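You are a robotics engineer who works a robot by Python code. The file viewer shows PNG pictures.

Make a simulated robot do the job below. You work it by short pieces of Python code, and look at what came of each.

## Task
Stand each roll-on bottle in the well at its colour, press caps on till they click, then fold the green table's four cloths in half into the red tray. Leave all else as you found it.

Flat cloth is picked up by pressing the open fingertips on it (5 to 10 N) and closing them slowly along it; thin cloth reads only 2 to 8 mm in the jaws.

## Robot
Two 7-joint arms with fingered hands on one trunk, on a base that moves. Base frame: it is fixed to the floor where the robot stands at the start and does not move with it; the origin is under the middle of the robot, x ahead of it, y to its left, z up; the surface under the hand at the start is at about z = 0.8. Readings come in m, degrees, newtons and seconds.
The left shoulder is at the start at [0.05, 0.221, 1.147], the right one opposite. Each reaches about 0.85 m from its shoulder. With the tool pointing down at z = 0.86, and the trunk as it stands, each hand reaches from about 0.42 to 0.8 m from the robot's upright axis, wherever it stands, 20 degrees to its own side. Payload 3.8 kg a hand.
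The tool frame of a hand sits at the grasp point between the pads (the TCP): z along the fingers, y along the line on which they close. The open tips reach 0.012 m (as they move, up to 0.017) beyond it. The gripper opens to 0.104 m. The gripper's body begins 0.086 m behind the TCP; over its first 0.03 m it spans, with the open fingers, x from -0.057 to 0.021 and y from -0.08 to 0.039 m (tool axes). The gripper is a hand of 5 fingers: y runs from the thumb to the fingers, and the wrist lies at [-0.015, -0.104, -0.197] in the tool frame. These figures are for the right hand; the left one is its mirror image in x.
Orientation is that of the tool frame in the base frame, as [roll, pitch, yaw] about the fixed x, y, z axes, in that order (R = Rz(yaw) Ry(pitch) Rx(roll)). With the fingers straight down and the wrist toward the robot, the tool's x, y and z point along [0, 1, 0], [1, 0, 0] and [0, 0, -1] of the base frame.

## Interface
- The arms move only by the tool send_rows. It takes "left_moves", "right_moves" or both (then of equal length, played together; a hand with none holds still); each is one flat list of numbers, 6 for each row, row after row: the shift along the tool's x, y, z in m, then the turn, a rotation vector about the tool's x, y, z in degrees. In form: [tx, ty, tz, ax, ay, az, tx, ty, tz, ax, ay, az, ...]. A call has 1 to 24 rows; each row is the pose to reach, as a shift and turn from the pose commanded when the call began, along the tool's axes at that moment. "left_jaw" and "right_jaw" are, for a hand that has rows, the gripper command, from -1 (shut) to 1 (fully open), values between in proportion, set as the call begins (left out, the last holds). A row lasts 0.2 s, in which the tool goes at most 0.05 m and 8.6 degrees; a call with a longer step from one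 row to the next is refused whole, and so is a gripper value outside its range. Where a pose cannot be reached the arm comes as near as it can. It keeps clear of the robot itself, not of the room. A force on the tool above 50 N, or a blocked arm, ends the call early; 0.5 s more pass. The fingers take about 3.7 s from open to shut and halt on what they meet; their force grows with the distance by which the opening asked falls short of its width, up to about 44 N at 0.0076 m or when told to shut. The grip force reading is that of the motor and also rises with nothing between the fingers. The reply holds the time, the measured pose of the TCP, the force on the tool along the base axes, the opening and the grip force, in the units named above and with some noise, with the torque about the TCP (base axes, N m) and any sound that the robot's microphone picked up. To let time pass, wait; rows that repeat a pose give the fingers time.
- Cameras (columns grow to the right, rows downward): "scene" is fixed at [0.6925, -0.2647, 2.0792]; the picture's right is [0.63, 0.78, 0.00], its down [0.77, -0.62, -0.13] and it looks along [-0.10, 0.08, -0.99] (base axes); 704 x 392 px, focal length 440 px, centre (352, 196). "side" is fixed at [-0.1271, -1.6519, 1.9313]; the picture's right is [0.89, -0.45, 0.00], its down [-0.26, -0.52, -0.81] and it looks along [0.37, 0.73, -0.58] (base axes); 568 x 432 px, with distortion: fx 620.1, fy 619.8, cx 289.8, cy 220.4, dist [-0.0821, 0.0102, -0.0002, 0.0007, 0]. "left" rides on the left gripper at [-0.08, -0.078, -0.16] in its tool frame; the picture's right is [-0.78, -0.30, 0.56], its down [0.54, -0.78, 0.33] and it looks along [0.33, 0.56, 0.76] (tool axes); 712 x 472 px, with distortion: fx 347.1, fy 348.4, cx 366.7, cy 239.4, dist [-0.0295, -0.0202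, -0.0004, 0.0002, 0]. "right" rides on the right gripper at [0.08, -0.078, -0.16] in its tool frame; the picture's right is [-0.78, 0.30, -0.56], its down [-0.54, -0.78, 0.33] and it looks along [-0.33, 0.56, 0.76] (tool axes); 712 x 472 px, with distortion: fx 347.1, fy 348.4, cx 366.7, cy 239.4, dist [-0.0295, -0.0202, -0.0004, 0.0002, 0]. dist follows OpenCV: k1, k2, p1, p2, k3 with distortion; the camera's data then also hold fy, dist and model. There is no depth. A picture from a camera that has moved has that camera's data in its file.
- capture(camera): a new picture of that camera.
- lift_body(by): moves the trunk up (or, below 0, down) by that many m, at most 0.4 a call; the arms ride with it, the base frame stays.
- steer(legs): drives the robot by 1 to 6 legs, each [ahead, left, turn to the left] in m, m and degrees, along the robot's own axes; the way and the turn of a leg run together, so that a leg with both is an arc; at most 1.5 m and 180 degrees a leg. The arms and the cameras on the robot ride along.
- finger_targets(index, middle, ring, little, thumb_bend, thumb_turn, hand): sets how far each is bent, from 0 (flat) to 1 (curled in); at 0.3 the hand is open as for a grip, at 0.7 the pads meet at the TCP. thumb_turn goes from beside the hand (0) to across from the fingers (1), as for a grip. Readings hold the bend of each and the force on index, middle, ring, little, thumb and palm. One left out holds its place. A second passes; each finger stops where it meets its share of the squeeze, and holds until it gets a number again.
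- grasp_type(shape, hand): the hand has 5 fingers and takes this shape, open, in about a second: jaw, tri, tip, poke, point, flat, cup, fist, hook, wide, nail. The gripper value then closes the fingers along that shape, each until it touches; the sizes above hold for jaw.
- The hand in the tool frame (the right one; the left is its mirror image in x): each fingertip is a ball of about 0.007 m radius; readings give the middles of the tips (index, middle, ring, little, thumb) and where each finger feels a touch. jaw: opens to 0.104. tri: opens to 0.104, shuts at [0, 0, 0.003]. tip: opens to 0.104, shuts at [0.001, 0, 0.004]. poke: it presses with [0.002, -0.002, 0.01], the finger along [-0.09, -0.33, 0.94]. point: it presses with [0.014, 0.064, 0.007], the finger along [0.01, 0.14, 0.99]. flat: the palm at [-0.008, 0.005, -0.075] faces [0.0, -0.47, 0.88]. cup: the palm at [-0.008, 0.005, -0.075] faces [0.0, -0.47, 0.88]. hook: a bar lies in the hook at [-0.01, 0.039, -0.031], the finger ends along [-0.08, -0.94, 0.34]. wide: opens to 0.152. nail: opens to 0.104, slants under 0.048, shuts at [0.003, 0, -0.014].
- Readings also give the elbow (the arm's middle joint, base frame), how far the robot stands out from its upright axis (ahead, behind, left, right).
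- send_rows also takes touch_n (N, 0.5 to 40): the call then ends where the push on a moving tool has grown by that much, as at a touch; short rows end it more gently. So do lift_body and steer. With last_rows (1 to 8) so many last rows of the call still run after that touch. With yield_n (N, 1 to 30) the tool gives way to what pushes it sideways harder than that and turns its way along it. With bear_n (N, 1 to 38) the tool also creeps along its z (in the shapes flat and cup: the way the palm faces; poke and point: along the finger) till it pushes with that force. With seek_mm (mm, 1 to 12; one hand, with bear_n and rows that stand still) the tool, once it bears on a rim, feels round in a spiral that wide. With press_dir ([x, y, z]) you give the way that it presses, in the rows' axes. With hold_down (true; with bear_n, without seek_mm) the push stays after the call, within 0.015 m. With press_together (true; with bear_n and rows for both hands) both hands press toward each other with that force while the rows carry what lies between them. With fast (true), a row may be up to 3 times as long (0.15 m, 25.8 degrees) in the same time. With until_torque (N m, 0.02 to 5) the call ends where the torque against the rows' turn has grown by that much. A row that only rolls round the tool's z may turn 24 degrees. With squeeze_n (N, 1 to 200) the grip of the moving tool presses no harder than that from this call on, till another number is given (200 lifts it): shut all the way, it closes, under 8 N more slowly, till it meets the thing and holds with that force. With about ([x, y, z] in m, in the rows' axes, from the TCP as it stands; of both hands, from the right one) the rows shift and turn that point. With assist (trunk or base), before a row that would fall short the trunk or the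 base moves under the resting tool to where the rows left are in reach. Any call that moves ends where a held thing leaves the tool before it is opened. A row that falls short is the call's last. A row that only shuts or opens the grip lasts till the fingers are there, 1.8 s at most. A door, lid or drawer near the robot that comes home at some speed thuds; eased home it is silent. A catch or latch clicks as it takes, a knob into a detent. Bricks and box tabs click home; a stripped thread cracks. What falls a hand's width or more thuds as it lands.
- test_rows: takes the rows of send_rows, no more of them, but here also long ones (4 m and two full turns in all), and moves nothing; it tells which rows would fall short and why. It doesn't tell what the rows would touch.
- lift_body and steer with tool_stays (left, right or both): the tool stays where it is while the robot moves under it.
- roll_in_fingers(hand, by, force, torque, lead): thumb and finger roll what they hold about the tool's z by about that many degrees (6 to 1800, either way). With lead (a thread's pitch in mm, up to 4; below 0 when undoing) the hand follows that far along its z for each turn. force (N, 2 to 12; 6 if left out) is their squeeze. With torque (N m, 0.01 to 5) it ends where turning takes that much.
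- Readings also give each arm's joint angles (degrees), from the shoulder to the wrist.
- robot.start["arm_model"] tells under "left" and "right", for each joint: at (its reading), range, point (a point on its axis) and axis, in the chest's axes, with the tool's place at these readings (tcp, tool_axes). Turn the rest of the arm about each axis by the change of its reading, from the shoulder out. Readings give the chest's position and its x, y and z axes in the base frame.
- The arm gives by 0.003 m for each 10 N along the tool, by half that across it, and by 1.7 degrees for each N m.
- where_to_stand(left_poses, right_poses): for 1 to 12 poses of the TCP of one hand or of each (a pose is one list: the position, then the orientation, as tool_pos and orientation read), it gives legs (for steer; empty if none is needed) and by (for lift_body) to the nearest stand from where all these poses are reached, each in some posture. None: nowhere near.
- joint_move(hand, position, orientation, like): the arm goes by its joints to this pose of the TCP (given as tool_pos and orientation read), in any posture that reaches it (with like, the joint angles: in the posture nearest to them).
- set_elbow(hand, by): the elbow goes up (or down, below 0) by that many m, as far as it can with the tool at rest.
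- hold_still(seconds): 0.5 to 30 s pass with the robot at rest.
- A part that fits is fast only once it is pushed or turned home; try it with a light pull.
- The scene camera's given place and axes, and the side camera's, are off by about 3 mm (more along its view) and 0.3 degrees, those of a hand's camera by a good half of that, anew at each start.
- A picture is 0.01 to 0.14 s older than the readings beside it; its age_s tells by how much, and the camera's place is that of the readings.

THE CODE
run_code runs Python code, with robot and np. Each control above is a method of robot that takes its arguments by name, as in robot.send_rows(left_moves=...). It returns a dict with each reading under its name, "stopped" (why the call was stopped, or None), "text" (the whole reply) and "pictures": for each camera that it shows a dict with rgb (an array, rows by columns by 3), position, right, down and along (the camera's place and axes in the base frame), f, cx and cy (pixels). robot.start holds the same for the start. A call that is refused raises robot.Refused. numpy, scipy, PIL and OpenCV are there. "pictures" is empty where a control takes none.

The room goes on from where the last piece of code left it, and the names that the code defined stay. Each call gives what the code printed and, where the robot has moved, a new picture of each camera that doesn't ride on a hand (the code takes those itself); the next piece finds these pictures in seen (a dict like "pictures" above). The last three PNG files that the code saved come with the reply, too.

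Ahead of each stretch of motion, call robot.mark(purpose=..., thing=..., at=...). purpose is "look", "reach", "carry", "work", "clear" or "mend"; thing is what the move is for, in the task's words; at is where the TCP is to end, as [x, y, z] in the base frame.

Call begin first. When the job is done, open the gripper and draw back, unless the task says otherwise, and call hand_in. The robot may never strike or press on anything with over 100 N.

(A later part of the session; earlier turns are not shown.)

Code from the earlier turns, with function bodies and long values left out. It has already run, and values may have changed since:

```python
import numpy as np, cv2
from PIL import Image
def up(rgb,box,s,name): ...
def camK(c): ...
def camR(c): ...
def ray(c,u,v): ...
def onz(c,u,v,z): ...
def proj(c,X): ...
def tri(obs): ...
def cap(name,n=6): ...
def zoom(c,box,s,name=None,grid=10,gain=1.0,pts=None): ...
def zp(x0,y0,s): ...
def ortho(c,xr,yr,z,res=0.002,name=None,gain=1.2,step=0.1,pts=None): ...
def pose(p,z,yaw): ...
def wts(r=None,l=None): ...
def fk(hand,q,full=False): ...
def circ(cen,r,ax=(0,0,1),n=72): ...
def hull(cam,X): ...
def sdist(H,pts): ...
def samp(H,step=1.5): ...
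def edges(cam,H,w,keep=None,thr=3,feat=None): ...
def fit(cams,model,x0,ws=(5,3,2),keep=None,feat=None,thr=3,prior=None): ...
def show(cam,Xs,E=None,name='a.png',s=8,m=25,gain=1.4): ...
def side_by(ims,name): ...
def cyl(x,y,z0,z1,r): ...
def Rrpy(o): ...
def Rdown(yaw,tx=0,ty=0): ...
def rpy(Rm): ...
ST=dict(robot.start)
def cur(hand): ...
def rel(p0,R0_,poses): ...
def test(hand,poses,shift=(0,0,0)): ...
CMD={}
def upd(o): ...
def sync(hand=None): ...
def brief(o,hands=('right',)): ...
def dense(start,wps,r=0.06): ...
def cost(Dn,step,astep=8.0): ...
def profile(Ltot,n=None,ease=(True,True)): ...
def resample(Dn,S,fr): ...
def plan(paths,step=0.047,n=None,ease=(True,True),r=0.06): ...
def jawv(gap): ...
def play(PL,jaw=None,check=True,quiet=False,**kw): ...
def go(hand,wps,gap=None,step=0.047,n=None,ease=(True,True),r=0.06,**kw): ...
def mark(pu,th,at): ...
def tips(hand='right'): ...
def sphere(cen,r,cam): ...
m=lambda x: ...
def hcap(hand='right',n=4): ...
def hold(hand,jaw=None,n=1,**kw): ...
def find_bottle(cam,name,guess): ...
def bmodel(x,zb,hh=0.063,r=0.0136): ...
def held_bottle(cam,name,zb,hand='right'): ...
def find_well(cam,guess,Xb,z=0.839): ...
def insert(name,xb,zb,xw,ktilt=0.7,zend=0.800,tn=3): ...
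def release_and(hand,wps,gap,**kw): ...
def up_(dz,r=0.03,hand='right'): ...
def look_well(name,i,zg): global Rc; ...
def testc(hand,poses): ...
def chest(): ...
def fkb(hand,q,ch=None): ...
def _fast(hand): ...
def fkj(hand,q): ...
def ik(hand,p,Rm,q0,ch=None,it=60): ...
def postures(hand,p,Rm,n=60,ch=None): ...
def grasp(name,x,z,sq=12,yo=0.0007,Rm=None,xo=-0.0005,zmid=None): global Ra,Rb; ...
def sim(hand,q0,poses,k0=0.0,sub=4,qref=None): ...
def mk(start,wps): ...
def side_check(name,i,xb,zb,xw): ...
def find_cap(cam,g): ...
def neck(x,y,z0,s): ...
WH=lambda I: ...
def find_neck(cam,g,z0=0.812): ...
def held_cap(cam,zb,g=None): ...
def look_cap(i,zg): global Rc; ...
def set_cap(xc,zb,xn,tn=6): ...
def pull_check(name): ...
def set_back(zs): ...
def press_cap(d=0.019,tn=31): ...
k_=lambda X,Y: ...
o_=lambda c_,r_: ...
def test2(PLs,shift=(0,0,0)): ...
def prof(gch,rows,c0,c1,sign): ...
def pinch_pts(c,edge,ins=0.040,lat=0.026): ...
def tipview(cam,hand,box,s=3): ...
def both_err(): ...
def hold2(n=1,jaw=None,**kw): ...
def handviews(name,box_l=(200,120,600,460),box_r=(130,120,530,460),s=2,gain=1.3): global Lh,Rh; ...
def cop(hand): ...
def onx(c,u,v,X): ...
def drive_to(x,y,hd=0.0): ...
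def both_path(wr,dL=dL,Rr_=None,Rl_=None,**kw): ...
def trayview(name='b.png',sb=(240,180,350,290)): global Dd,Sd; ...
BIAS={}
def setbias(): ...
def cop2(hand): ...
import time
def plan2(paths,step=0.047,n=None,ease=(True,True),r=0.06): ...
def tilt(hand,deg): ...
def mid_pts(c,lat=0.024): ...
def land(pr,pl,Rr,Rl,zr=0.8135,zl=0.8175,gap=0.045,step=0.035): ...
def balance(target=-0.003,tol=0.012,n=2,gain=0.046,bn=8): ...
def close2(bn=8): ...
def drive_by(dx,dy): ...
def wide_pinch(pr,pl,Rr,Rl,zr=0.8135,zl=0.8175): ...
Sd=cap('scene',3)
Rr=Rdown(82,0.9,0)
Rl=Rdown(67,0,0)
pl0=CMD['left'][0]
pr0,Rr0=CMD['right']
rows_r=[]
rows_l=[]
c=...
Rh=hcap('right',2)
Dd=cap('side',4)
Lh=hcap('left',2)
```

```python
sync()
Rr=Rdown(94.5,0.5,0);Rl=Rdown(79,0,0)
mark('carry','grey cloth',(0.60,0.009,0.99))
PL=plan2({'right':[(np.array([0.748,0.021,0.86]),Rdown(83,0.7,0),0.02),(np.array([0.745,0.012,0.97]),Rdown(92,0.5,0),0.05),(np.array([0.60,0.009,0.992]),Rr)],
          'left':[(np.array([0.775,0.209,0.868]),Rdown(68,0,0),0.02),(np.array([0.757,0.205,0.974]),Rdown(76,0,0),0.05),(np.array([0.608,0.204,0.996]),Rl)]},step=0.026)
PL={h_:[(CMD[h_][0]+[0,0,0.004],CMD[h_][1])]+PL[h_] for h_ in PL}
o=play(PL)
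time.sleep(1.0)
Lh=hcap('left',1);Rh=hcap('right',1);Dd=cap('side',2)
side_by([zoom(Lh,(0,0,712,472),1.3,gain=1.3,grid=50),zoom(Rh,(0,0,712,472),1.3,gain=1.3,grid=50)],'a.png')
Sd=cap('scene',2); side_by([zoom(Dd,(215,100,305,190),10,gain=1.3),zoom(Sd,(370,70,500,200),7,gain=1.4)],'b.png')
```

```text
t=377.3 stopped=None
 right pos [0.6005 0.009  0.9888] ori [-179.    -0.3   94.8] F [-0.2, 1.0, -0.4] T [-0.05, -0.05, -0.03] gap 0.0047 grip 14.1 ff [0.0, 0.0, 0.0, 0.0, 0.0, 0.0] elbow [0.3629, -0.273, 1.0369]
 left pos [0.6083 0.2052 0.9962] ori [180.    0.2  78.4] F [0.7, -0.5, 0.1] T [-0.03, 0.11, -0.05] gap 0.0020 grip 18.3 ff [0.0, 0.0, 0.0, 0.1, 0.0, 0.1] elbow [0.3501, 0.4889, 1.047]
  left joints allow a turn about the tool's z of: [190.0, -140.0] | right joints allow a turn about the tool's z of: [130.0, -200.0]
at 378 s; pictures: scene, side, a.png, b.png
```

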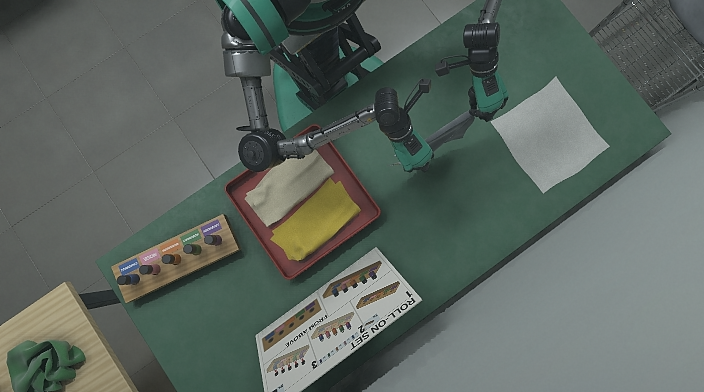

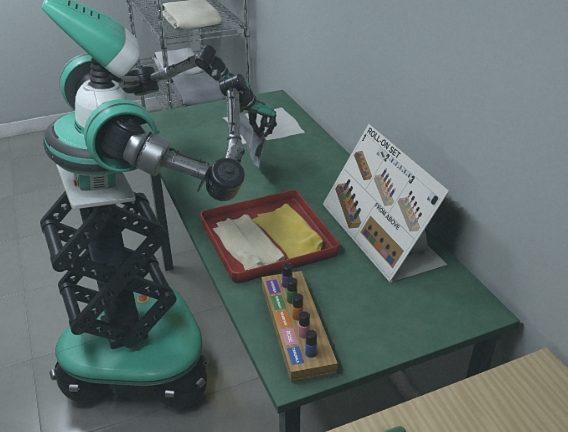

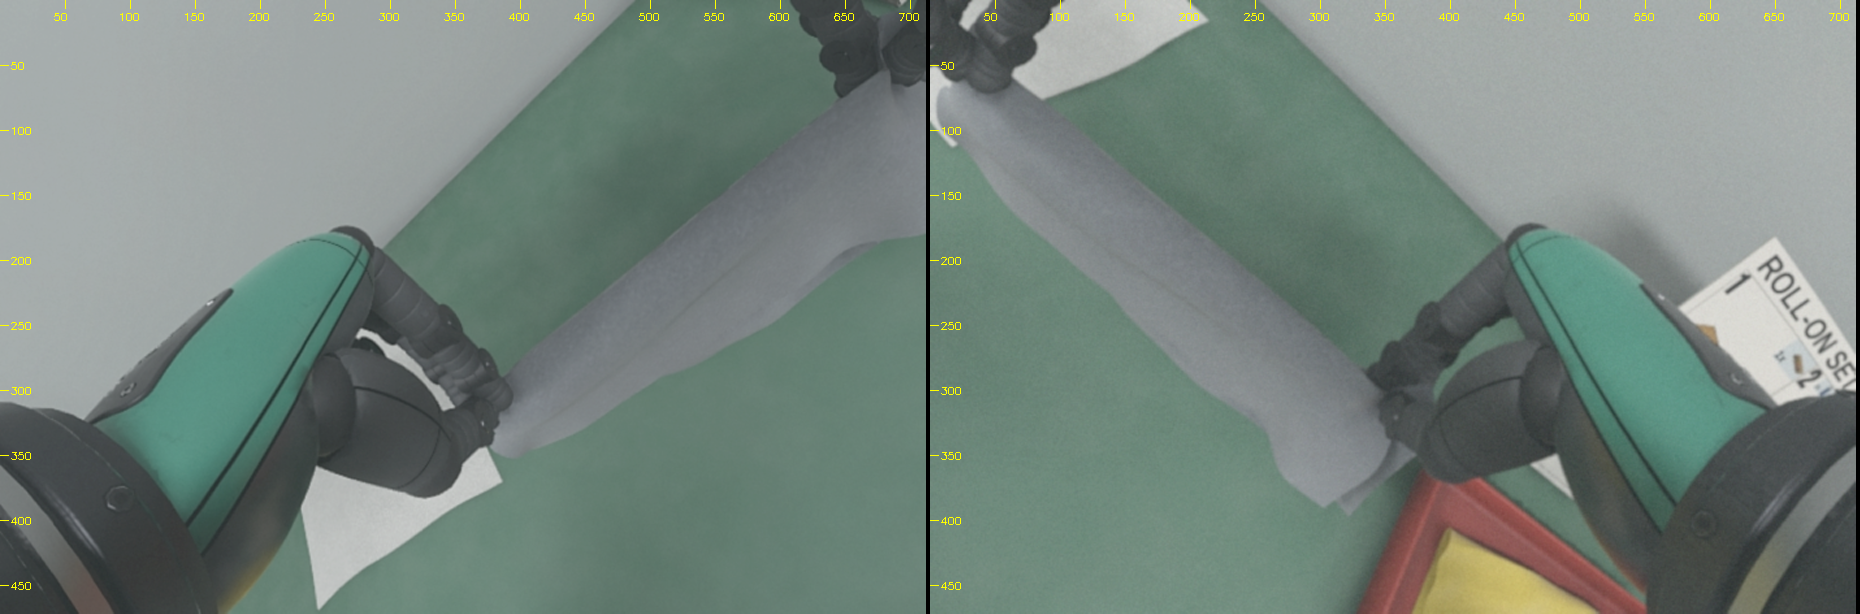

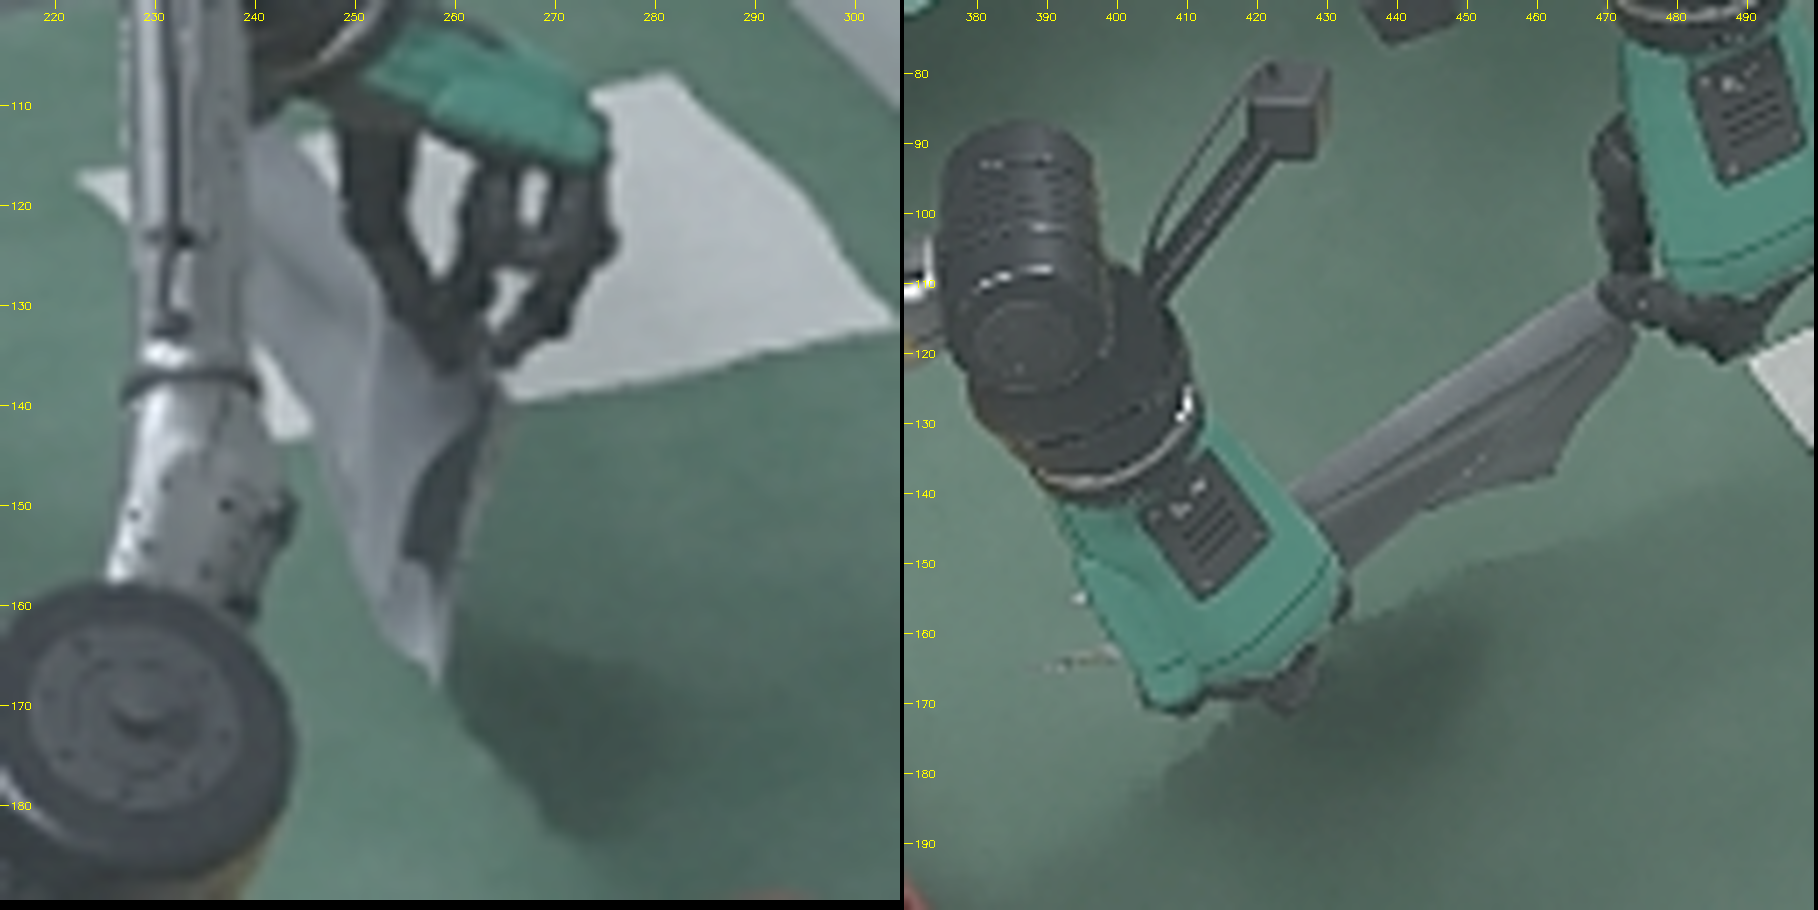

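```python
print('NR',tri([(Rh,304,390),(Dd,254,155)]),tri([(Rh,304,390),(Sd,394,155)]))
print('FR',tri([(Rh,322,395),(Dd,258,168),(Sd,390,165)]))
for z in (0.83,0.85,0.87,0.9): print(z,onz(Sd,462,137,z),onz(Sd,473,119,z))
Sd=cap('scene',4);Lh=hcap('left',3);Rh=hcap('right',3)
def enh(im,lo,hi): return np.clip((im.astype(float)-lo)*255/(hi-lo),0,255).astype(np.uint8)
side_by([enh(zoom(Sd,(415,95,490,165),11,gain=1.0),40,150),enh(zoom(Lh,(360,180,712,400),3,gain=1.0,grid=50),50,150)],'a.png')
Image.fromarray(enh(zoom(Rh,(0,40,400,420),3,gain=1.0,grid=50),50,150)).save('b.png')
```

```text
NR (array([ 0.5613, -0.0102,  0.9284]), [4.5, 4.5]) (array([ 0.5585, -0.0116,  0.9208]), [0.3, 0.3])
FR (array([ 0.5681, -0.035 ,  0.8935]), [3.1, 1.3, 3.7])
0.83 [0.6315 0.1968 0.83  ] [0.6108 0.2573 0.83  ]
0.85 [0.6325 0.1894 0.85  ] [0.6121 0.2489 0.85  ]
0.87 [0.6335 0.182  0.87  ] [0.6134 0.2406 0.87  ]
0.9 [0.635  0.1709 0.9   ] [0.6153 0.228  0.9   ]
at 378 s; pictures: a.png, b.png
```

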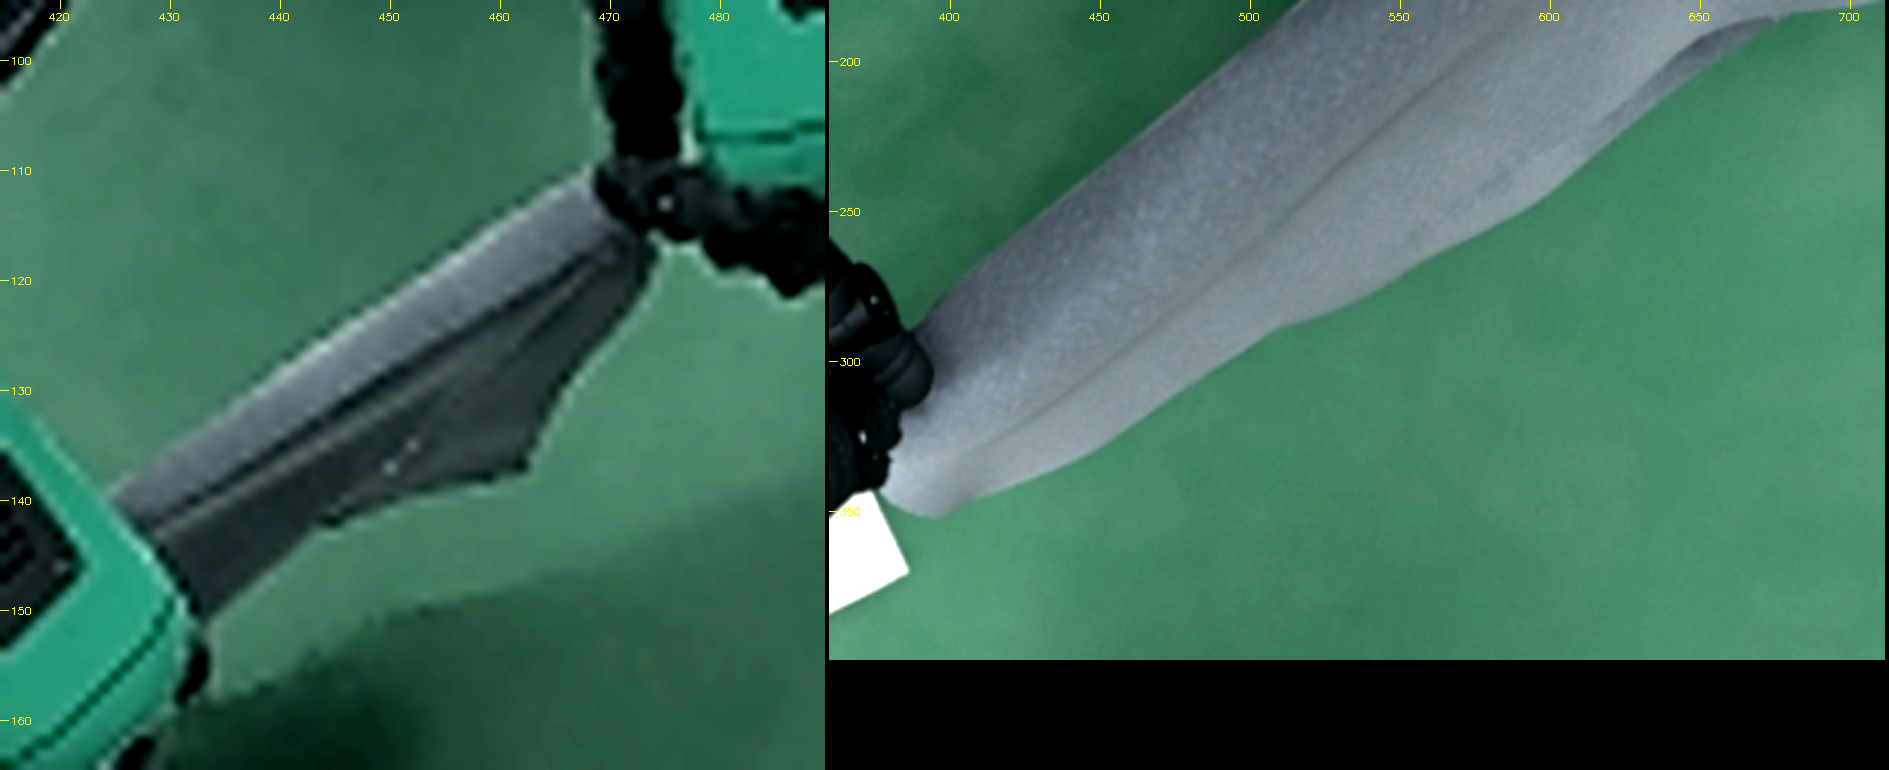

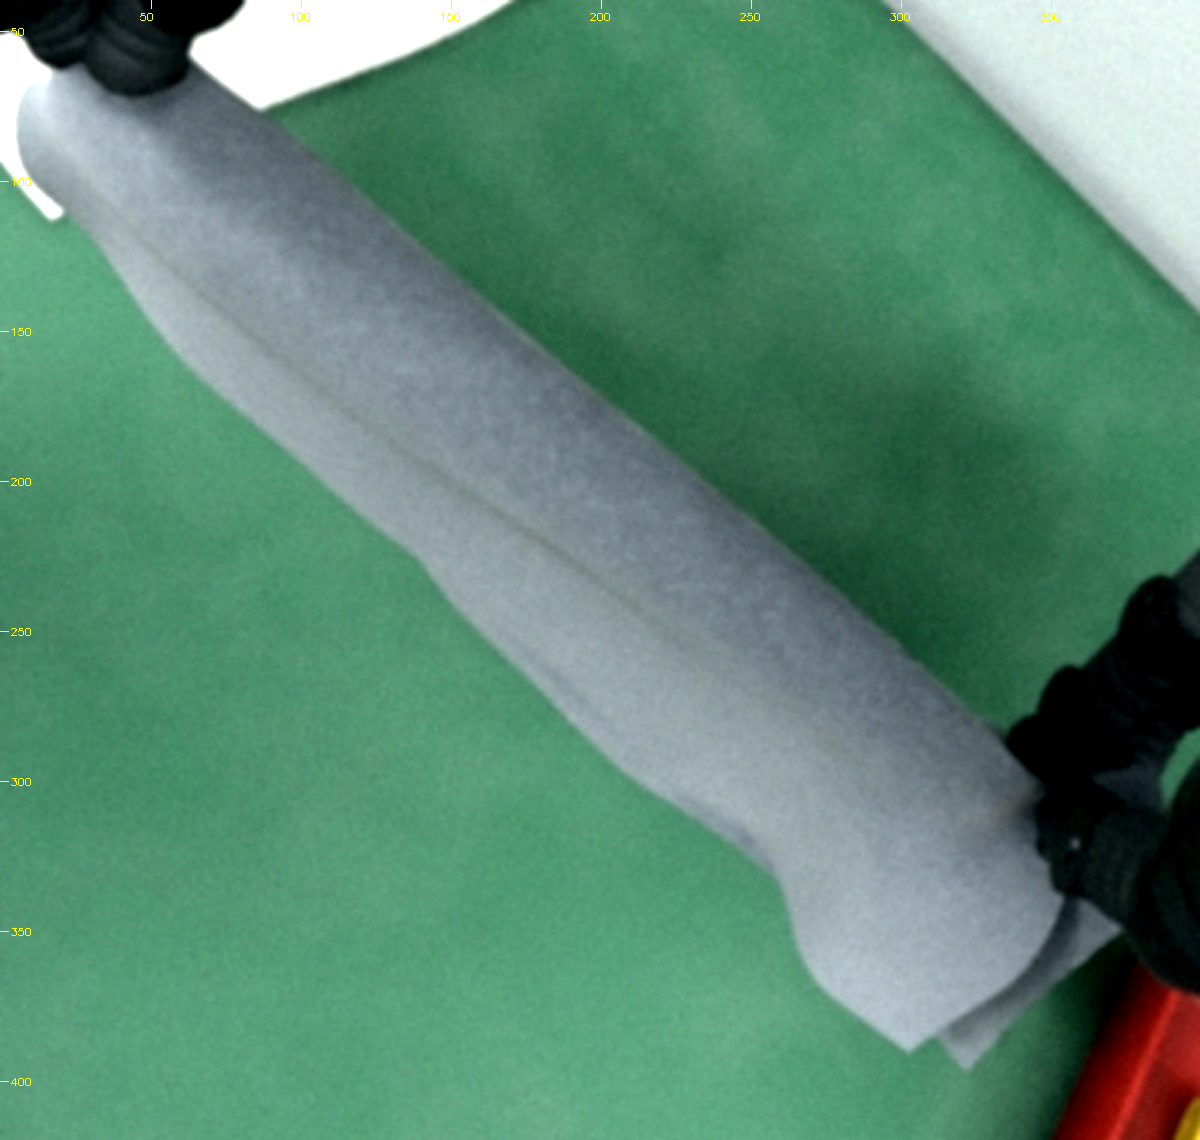

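```python
print('kink',tri([(Lh,510,290),(Rh,140,227)]),tri([(Lh,447,333),(Rh,57,155)]),tri([(Lh,510,290),(Sd,451,135)]),tri([(Lh,447,333),(Sd,462,137)]))
mark('carry','grey cloth',(0.355,-0.377,0.989))
p=cur('right')[0]
drive_by((0.358-p[0])/1.0,(-0.375-p[1])/1.017)
Rr=CMD['right'][1];Rl=CMD['left'][1]
time.sleep(0.8)
Lh=hcap('left',1);Rh=hcap('right',1);Dd=cap('side',2);Sd=cap('scene',2)
side_by([zoom(Lh,(0,0,712,472),1.3,gain=1.3,grid=50),zoom(Rh,(0,0,712,472),1.3,gain=1.3,grid=50)],'a.png')
side_by([zoom(Dd,(190,160,280,270),8,gain=1.3),zoom(Sd,(205,105,335,225),7.5,gain=1.4)],'b.png')
```

```text
kink (array([0.619 , 0.1484, 0.8261]), [1.1, 1.1]) (array([0.6086, 0.2072, 0.8813]), [0.2, 0.2]) (array([0.6066, 0.152 , 0.883 ]), [6.2, 6.2]) (array([0.6327, 0.2181, 0.7976]), [9.2, 9.2])
t=381.4 stopped=None
 left pos [ 0.3701 -0.1637  0.9964] ori [-180.     0.2   79.2] F [0.5, -0.4, 0.0] T [-0.05, 0.07, -0.04] gap 0.0020 grip 17.7 ff [0.0, 0.1, 0.0, 0.1, 0.1, 0.0] elbow [0.1101, 0.12, 1.05]
 right pos [ 0.3627 -0.3597  0.9887] ori [-178.9   -0.2   95. ] F [-0.1, 1.0, -0.3] T [-0.04, -0.04, -0.04] gap 0.0047 grip 14.2 ff [0.1, 0.1, 0.1, 0.1, 0.0, 0.0] elbow [0.1272, -0.6441, 1.0361]
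[-0.1522, -0.2757, 0.3]
at 382 s; pictures: scene, side, a.png, b.png
```

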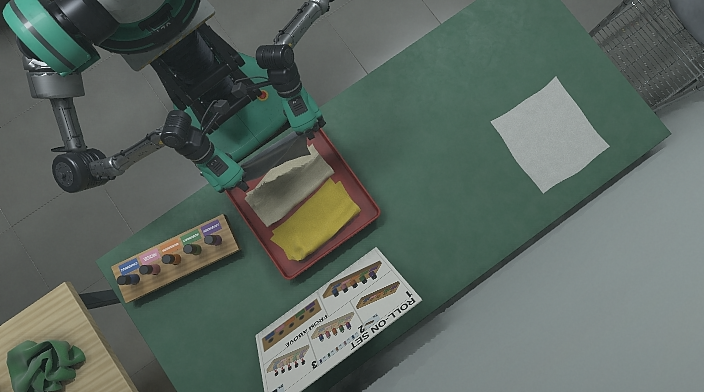

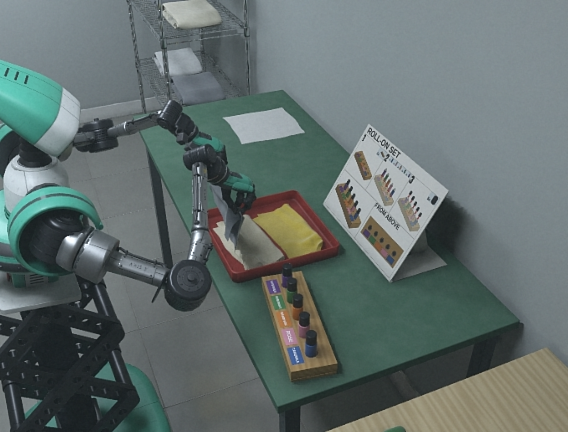

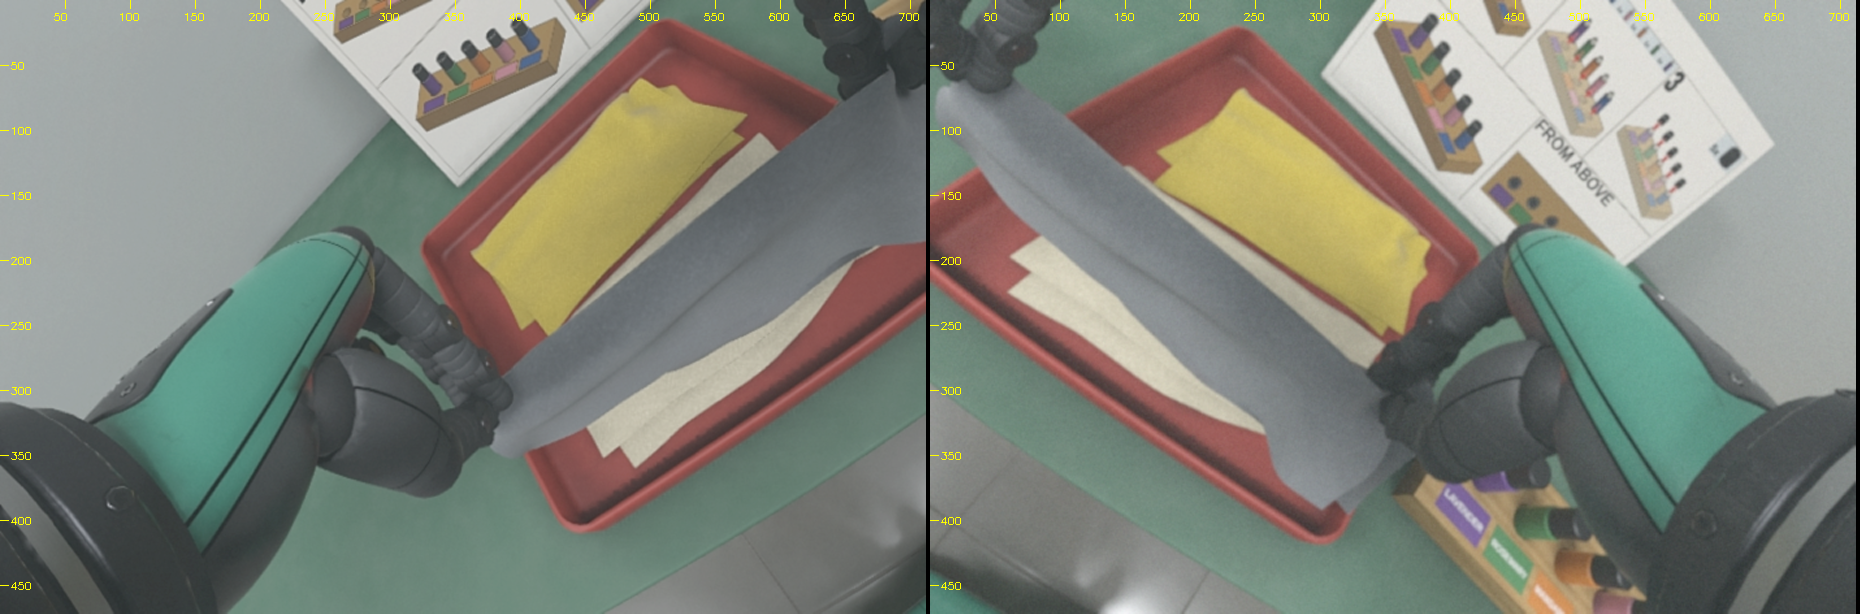

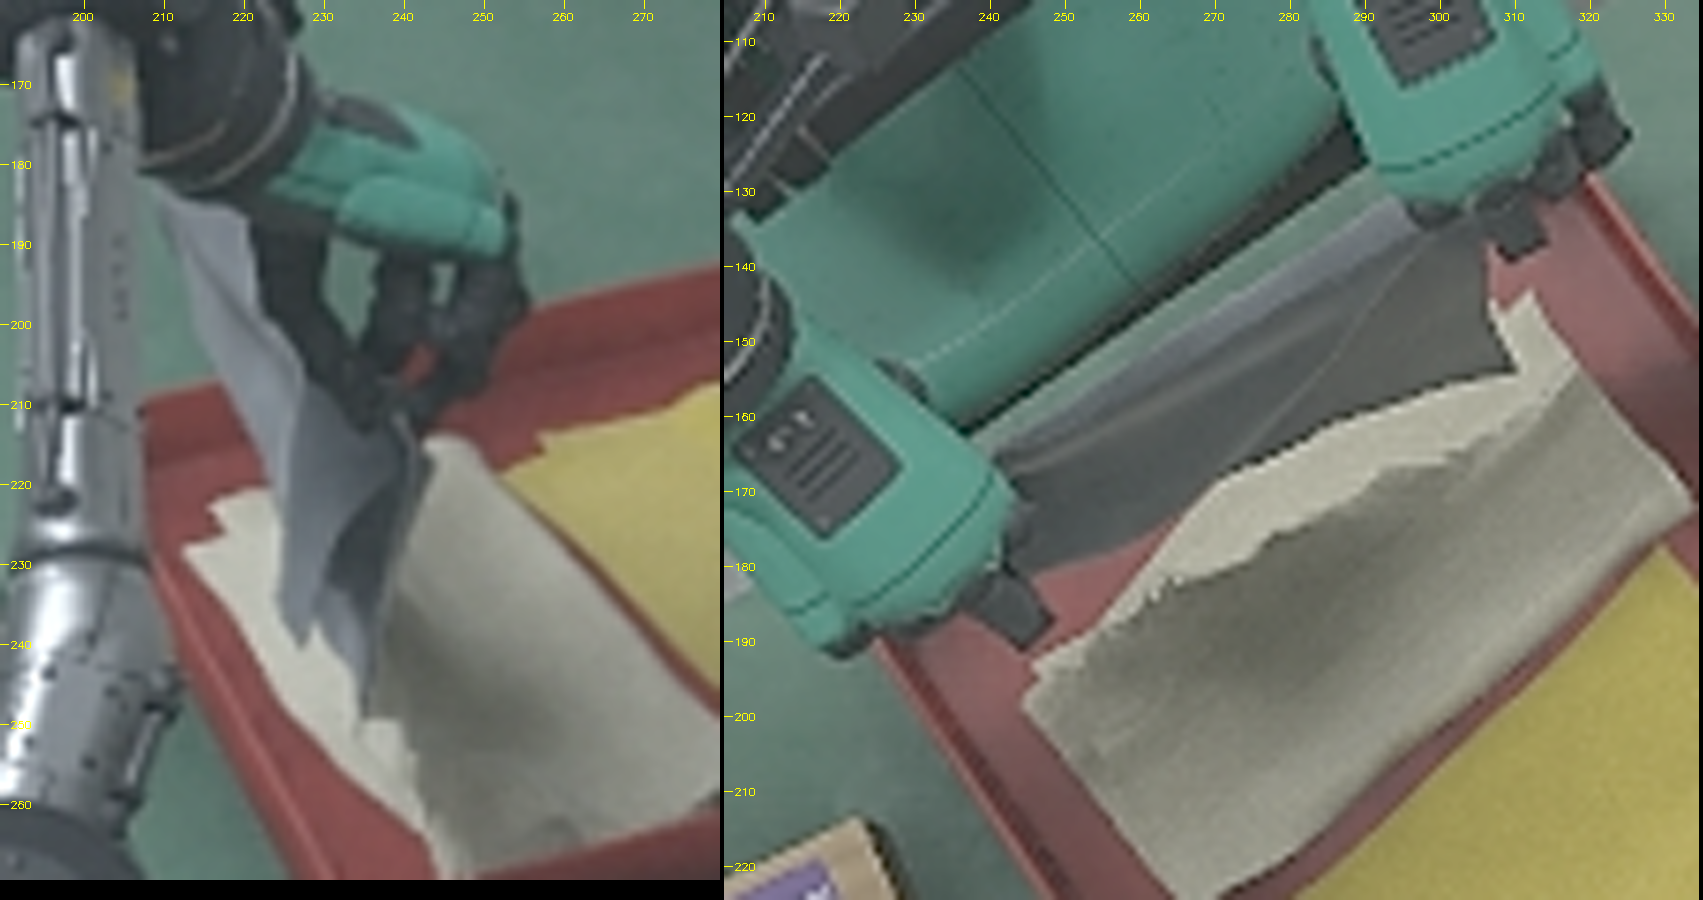

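```python
sh=np.array([0.3701-0.6083,-0.1637-0.2052,0])
for z in (0.83,0.85,0.87,0.89): print(z,onz(Sd,310,154,z),onz(Sd,462,137,z)+sh)
print('FR',tri([(Rh,322,395),(Dd,235,251)]),'NR',tri([(Rh,304,390),(Dd,230,233.5)]),'flute',tri([(Rh,270,365),(Dd,227,240.5)]))
print(onz(Sd,288,160,0.87),onz(Sd,270,169,0.88))
```

```text
0.83 [ 0.3929 -0.1794  0.83  ] [ 0.3933 -0.1721  0.83  ]
0.85 [ 0.3977 -0.1807  0.85  ] [ 0.3943 -0.1795  0.85  ]
0.87 [ 0.4025 -0.1821  0.87  ] [ 0.3953 -0.1869  0.87  ]
0.89 [ 0.4073 -0.1835  0.89  ] [ 0.3963 -0.1943  0.89  ]
FR (array([ 0.33  , -0.4086,  0.8923]), [1.4, 1.4]) NR (array([ 0.3246, -0.3792,  0.9313]), [6.4, 6.4]) flute (array([ 0.3275, -0.3602,  0.8963]), [0.4, 0.4])
[ 0.3772 -0.2407  0.87  ] [ 0.3686 -0.2953  0.88  ]
at 382 s; pictures: none, as the robot has not moved
```

```python
sync()
Rr=Rdown(94,0.5,0);Rl=Rdown(78,0,0)
mark('work','grey cloth',(0.447,-0.379,0.838))
wr=[((0.298,-0.374,0.972),0.025),((0.293,-0.376,0.920),0.015),((0.355,-0.377,0.905),0.02),((0.415,-0.378,0.866),0.02),((0.447,-0.379,0.839),0)]
dl=[(0.004,0.193,0.032),(0.003,0.1915,0.041),(0.018,0.1915,0.036),(0.035,0.1905,0.020),(0.043,0.190,0.006)]
yw=[0,0,-2,-5,-7]
PL=plan2({'right':[(np.array(p),Rdown(94+a,0.5,0),r) for (p,r),a in zip(wr,yw)],'left':[(np.array(p)+d,Rdown(78+a,0,0),r) for (p,r),d,a in zip(wr,dl,yw)]},step=0.016)
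print(len(PL['right']))
o=play(PL)
Lh=hcap('left',2);Rh=hcap('right',2)
side_by([zoom(Lh,(0,0,712,472),1.3,gain=1.3,grid=50),zoom(Rh,(0,0,712,472),1.3,gain=1.3,grid=50)],'a.png'); trayview('b.png',sb=(200,170,340,280))
```

```text
23
t=387.1 stopped=None
 right pos [ 0.4468 -0.3801  0.8395] ori [-179.4    0.    87.3] F [-0.4, 0.8, -0.4] T [-0.07, -0.09, -0.05] gap 0.0047 grip 13.7 ff [0.1, 0.0, 0.0, 0.0, 0.1, 0.0] elbow [0.1139, -0.622, 0.9919]
 left pos [ 0.4891 -0.1903  0.846 ] ori [-179.8    0.    71.1] F [0.4, -0.1, 0.1] T [-0.04, 0.08, -0.04] gap 0.0018 grip 18.2 ff [0.0, 0.0, 0.0, 0.1, 0.1, 0.0] elbow [0.1329, 0.053, 1.0121]
  left joints allow a turn about the tool's z of: [70.0, -100.0] | right joints allow a turn about the tool's z of: [100.0, -120.0]
at 387 s; pictures: scene, side, a.png, b.png
```

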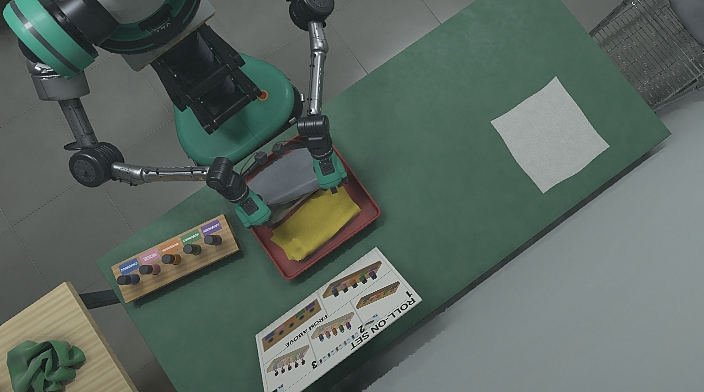

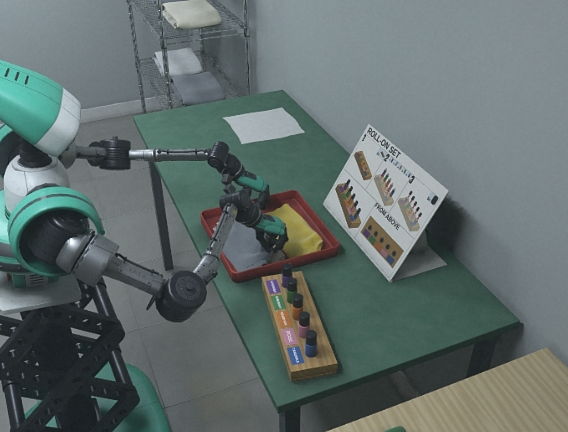

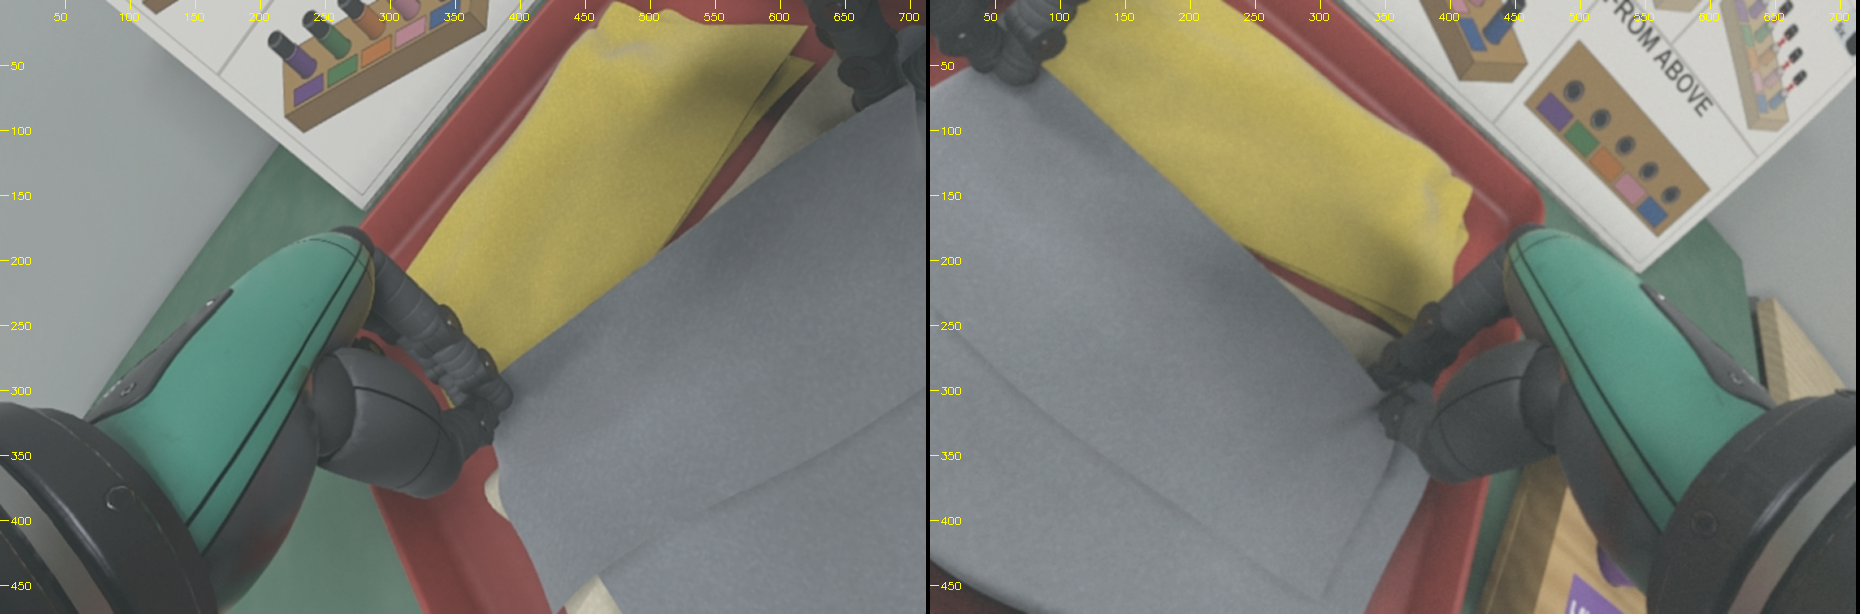

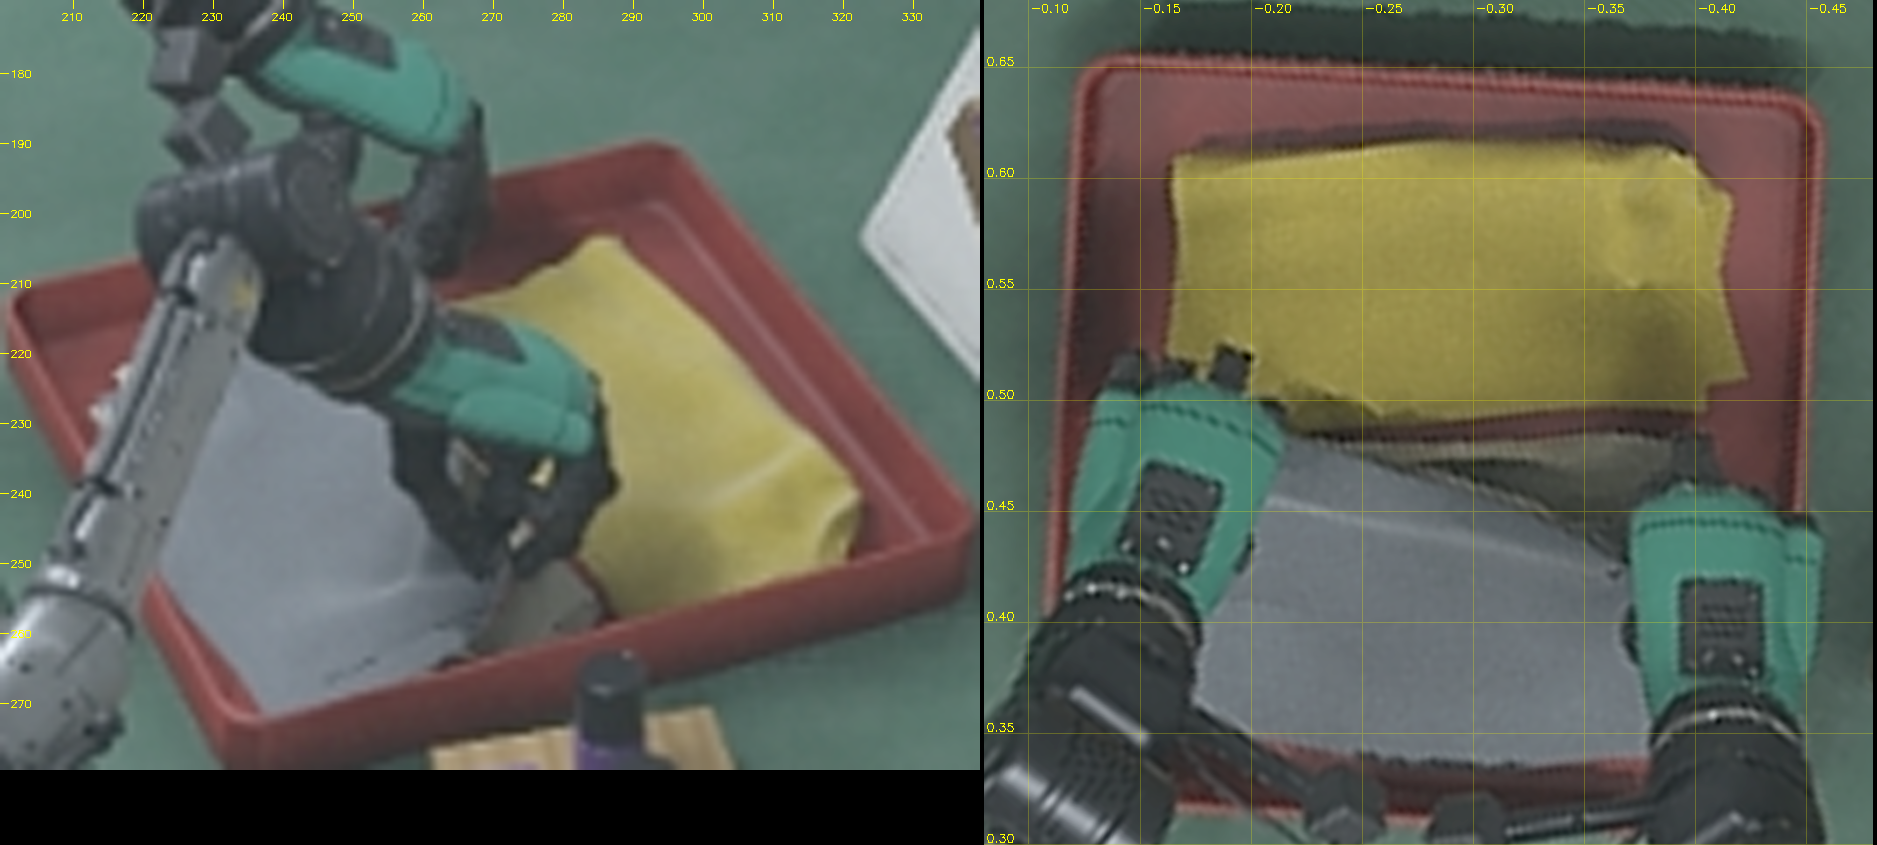

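```python
a=ortho(Lh,(0.31,0.52),(-0.45,-0.11),0.818,0.0003,None,step=0.02,gain=1.0);b=ortho(Rh,(0.31,0.52),(-0.45,-0.11),0.814,0.0003,None,step=0.02,gain=1.0)
Image.fromarray(enh(np.vstack([a,b]),40,170)).save('a.png')
Image.fromarray(enh(ortho(Sd,(0.31,0.52),(-0.45,-0.11),0.814,0.0003,None,step=0.02,gain=1.0),40,170)).save('b.png')
```

```text
at 387 s; pictures: a.png, b.png
```

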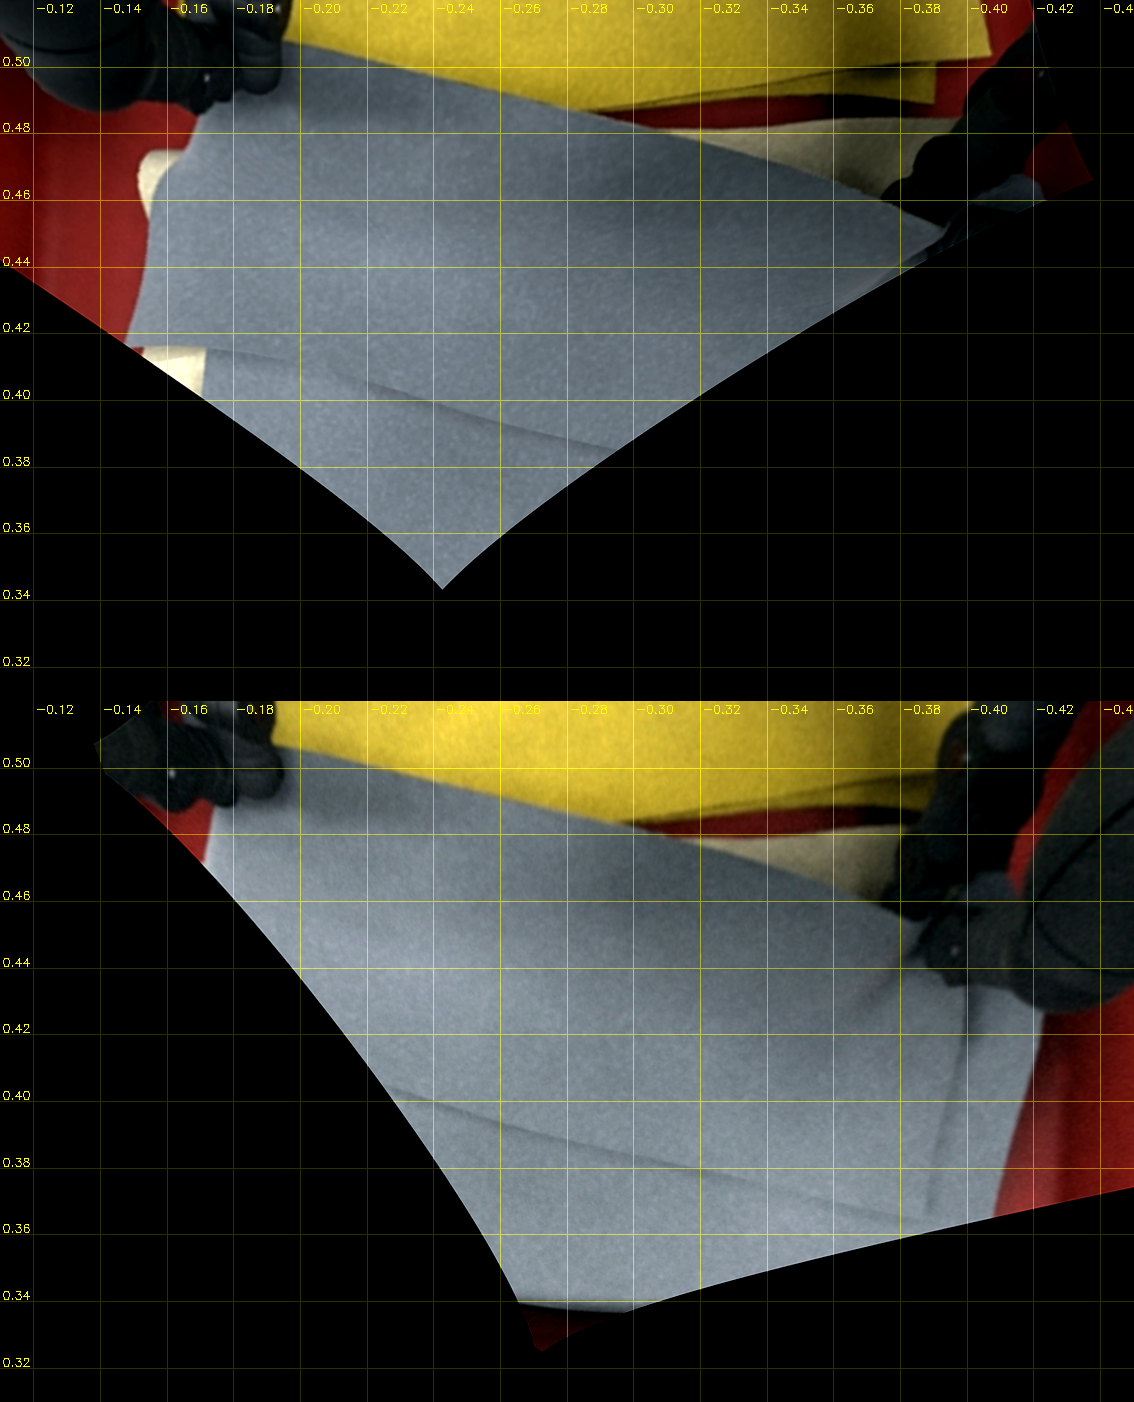

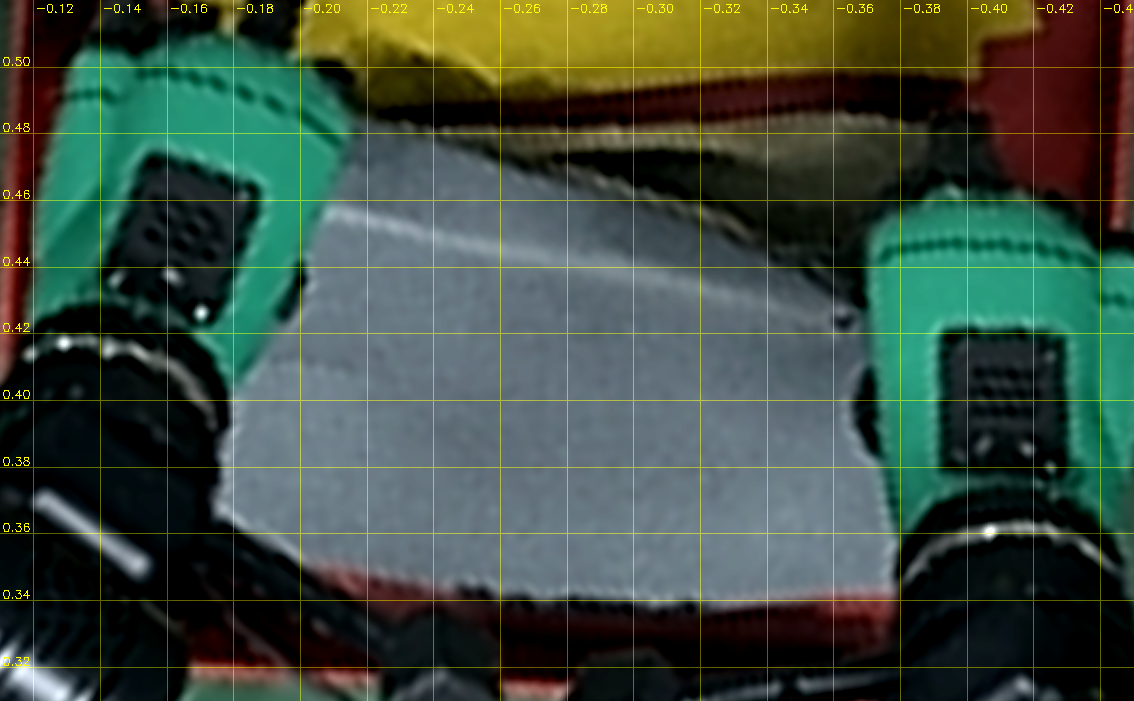

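```python
mark('work','grey cloth',(0.429,-0.381,0.838))
PL=plan2({'right':[(np.array([0.429,-0.381,0.838]),Rdown(93,0.5,0))],'left':[(np.array([0.436,-0.187,0.843]),Rdown(79,0,0))]},n=7)
o=play(PL)
def nearview(name='a.png'):
    global Lh,Rh,Sd,Dd
    Lh=hcap('left',2);Rh=hcap('right',2);Sd=cap('scene',3)
    a=ortho(Lh,(0.31,0.52),(-0.45,-0.11),0.818,0.00037,None,step=0.02,gain=1.0);b=ortho(Rh,(0.31,0.52),(-0.45,-0.11),0.814,0.00037,None,step=0.02,gain=1.0);c=ortho(Sd,(0.31,0.52),(-0.45,-0.11),0.814,0.00037,None,step=0.02,gain=1.0)
    Dd=cap('side',3); d=cv2.resize(zoom(Dd,(200,195,325,275),7,gain=1.0),(c.shape[1],c.shape[0]))
    Image.fromarray(enh(np.vstack([np.hstack([a,b]),np.hstack([c,d])]),30,180)).save(name)
nearview()
```

```text
t=388.9 stopped=None
 right pos [ 0.4286 -0.3817  0.8377] ori [-179.5    0.2   92.9] F [-0.2, 0.6, -0.3] T [-0.06, -0.07, -0.05] gap 0.0047 grip 13.7 ff [0.0, 0.0, 0.1, 0.0, 0.1, 0.0] elbow [0.1028, -0.6379, 0.9911]
 left pos [ 0.4352 -0.1881  0.8432] ori [-179.8   -0.2   78.8] F [0.6, 0.4, -0.2] T [-0.08, 0.05, -0.06] gap 0.0018 grip 17.3 ff [0.0, 0.0, 0.0, 0.0, 0.0, 0.1] elbow [0.109, 0.081, 0.9999]
  left joints allow a turn about the tool's z of: [110.0, -80.0] | right joints allow a turn about the tool's z of: [70.0, -120.0]
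at 390 s; pictures: scene, side, a.png
```

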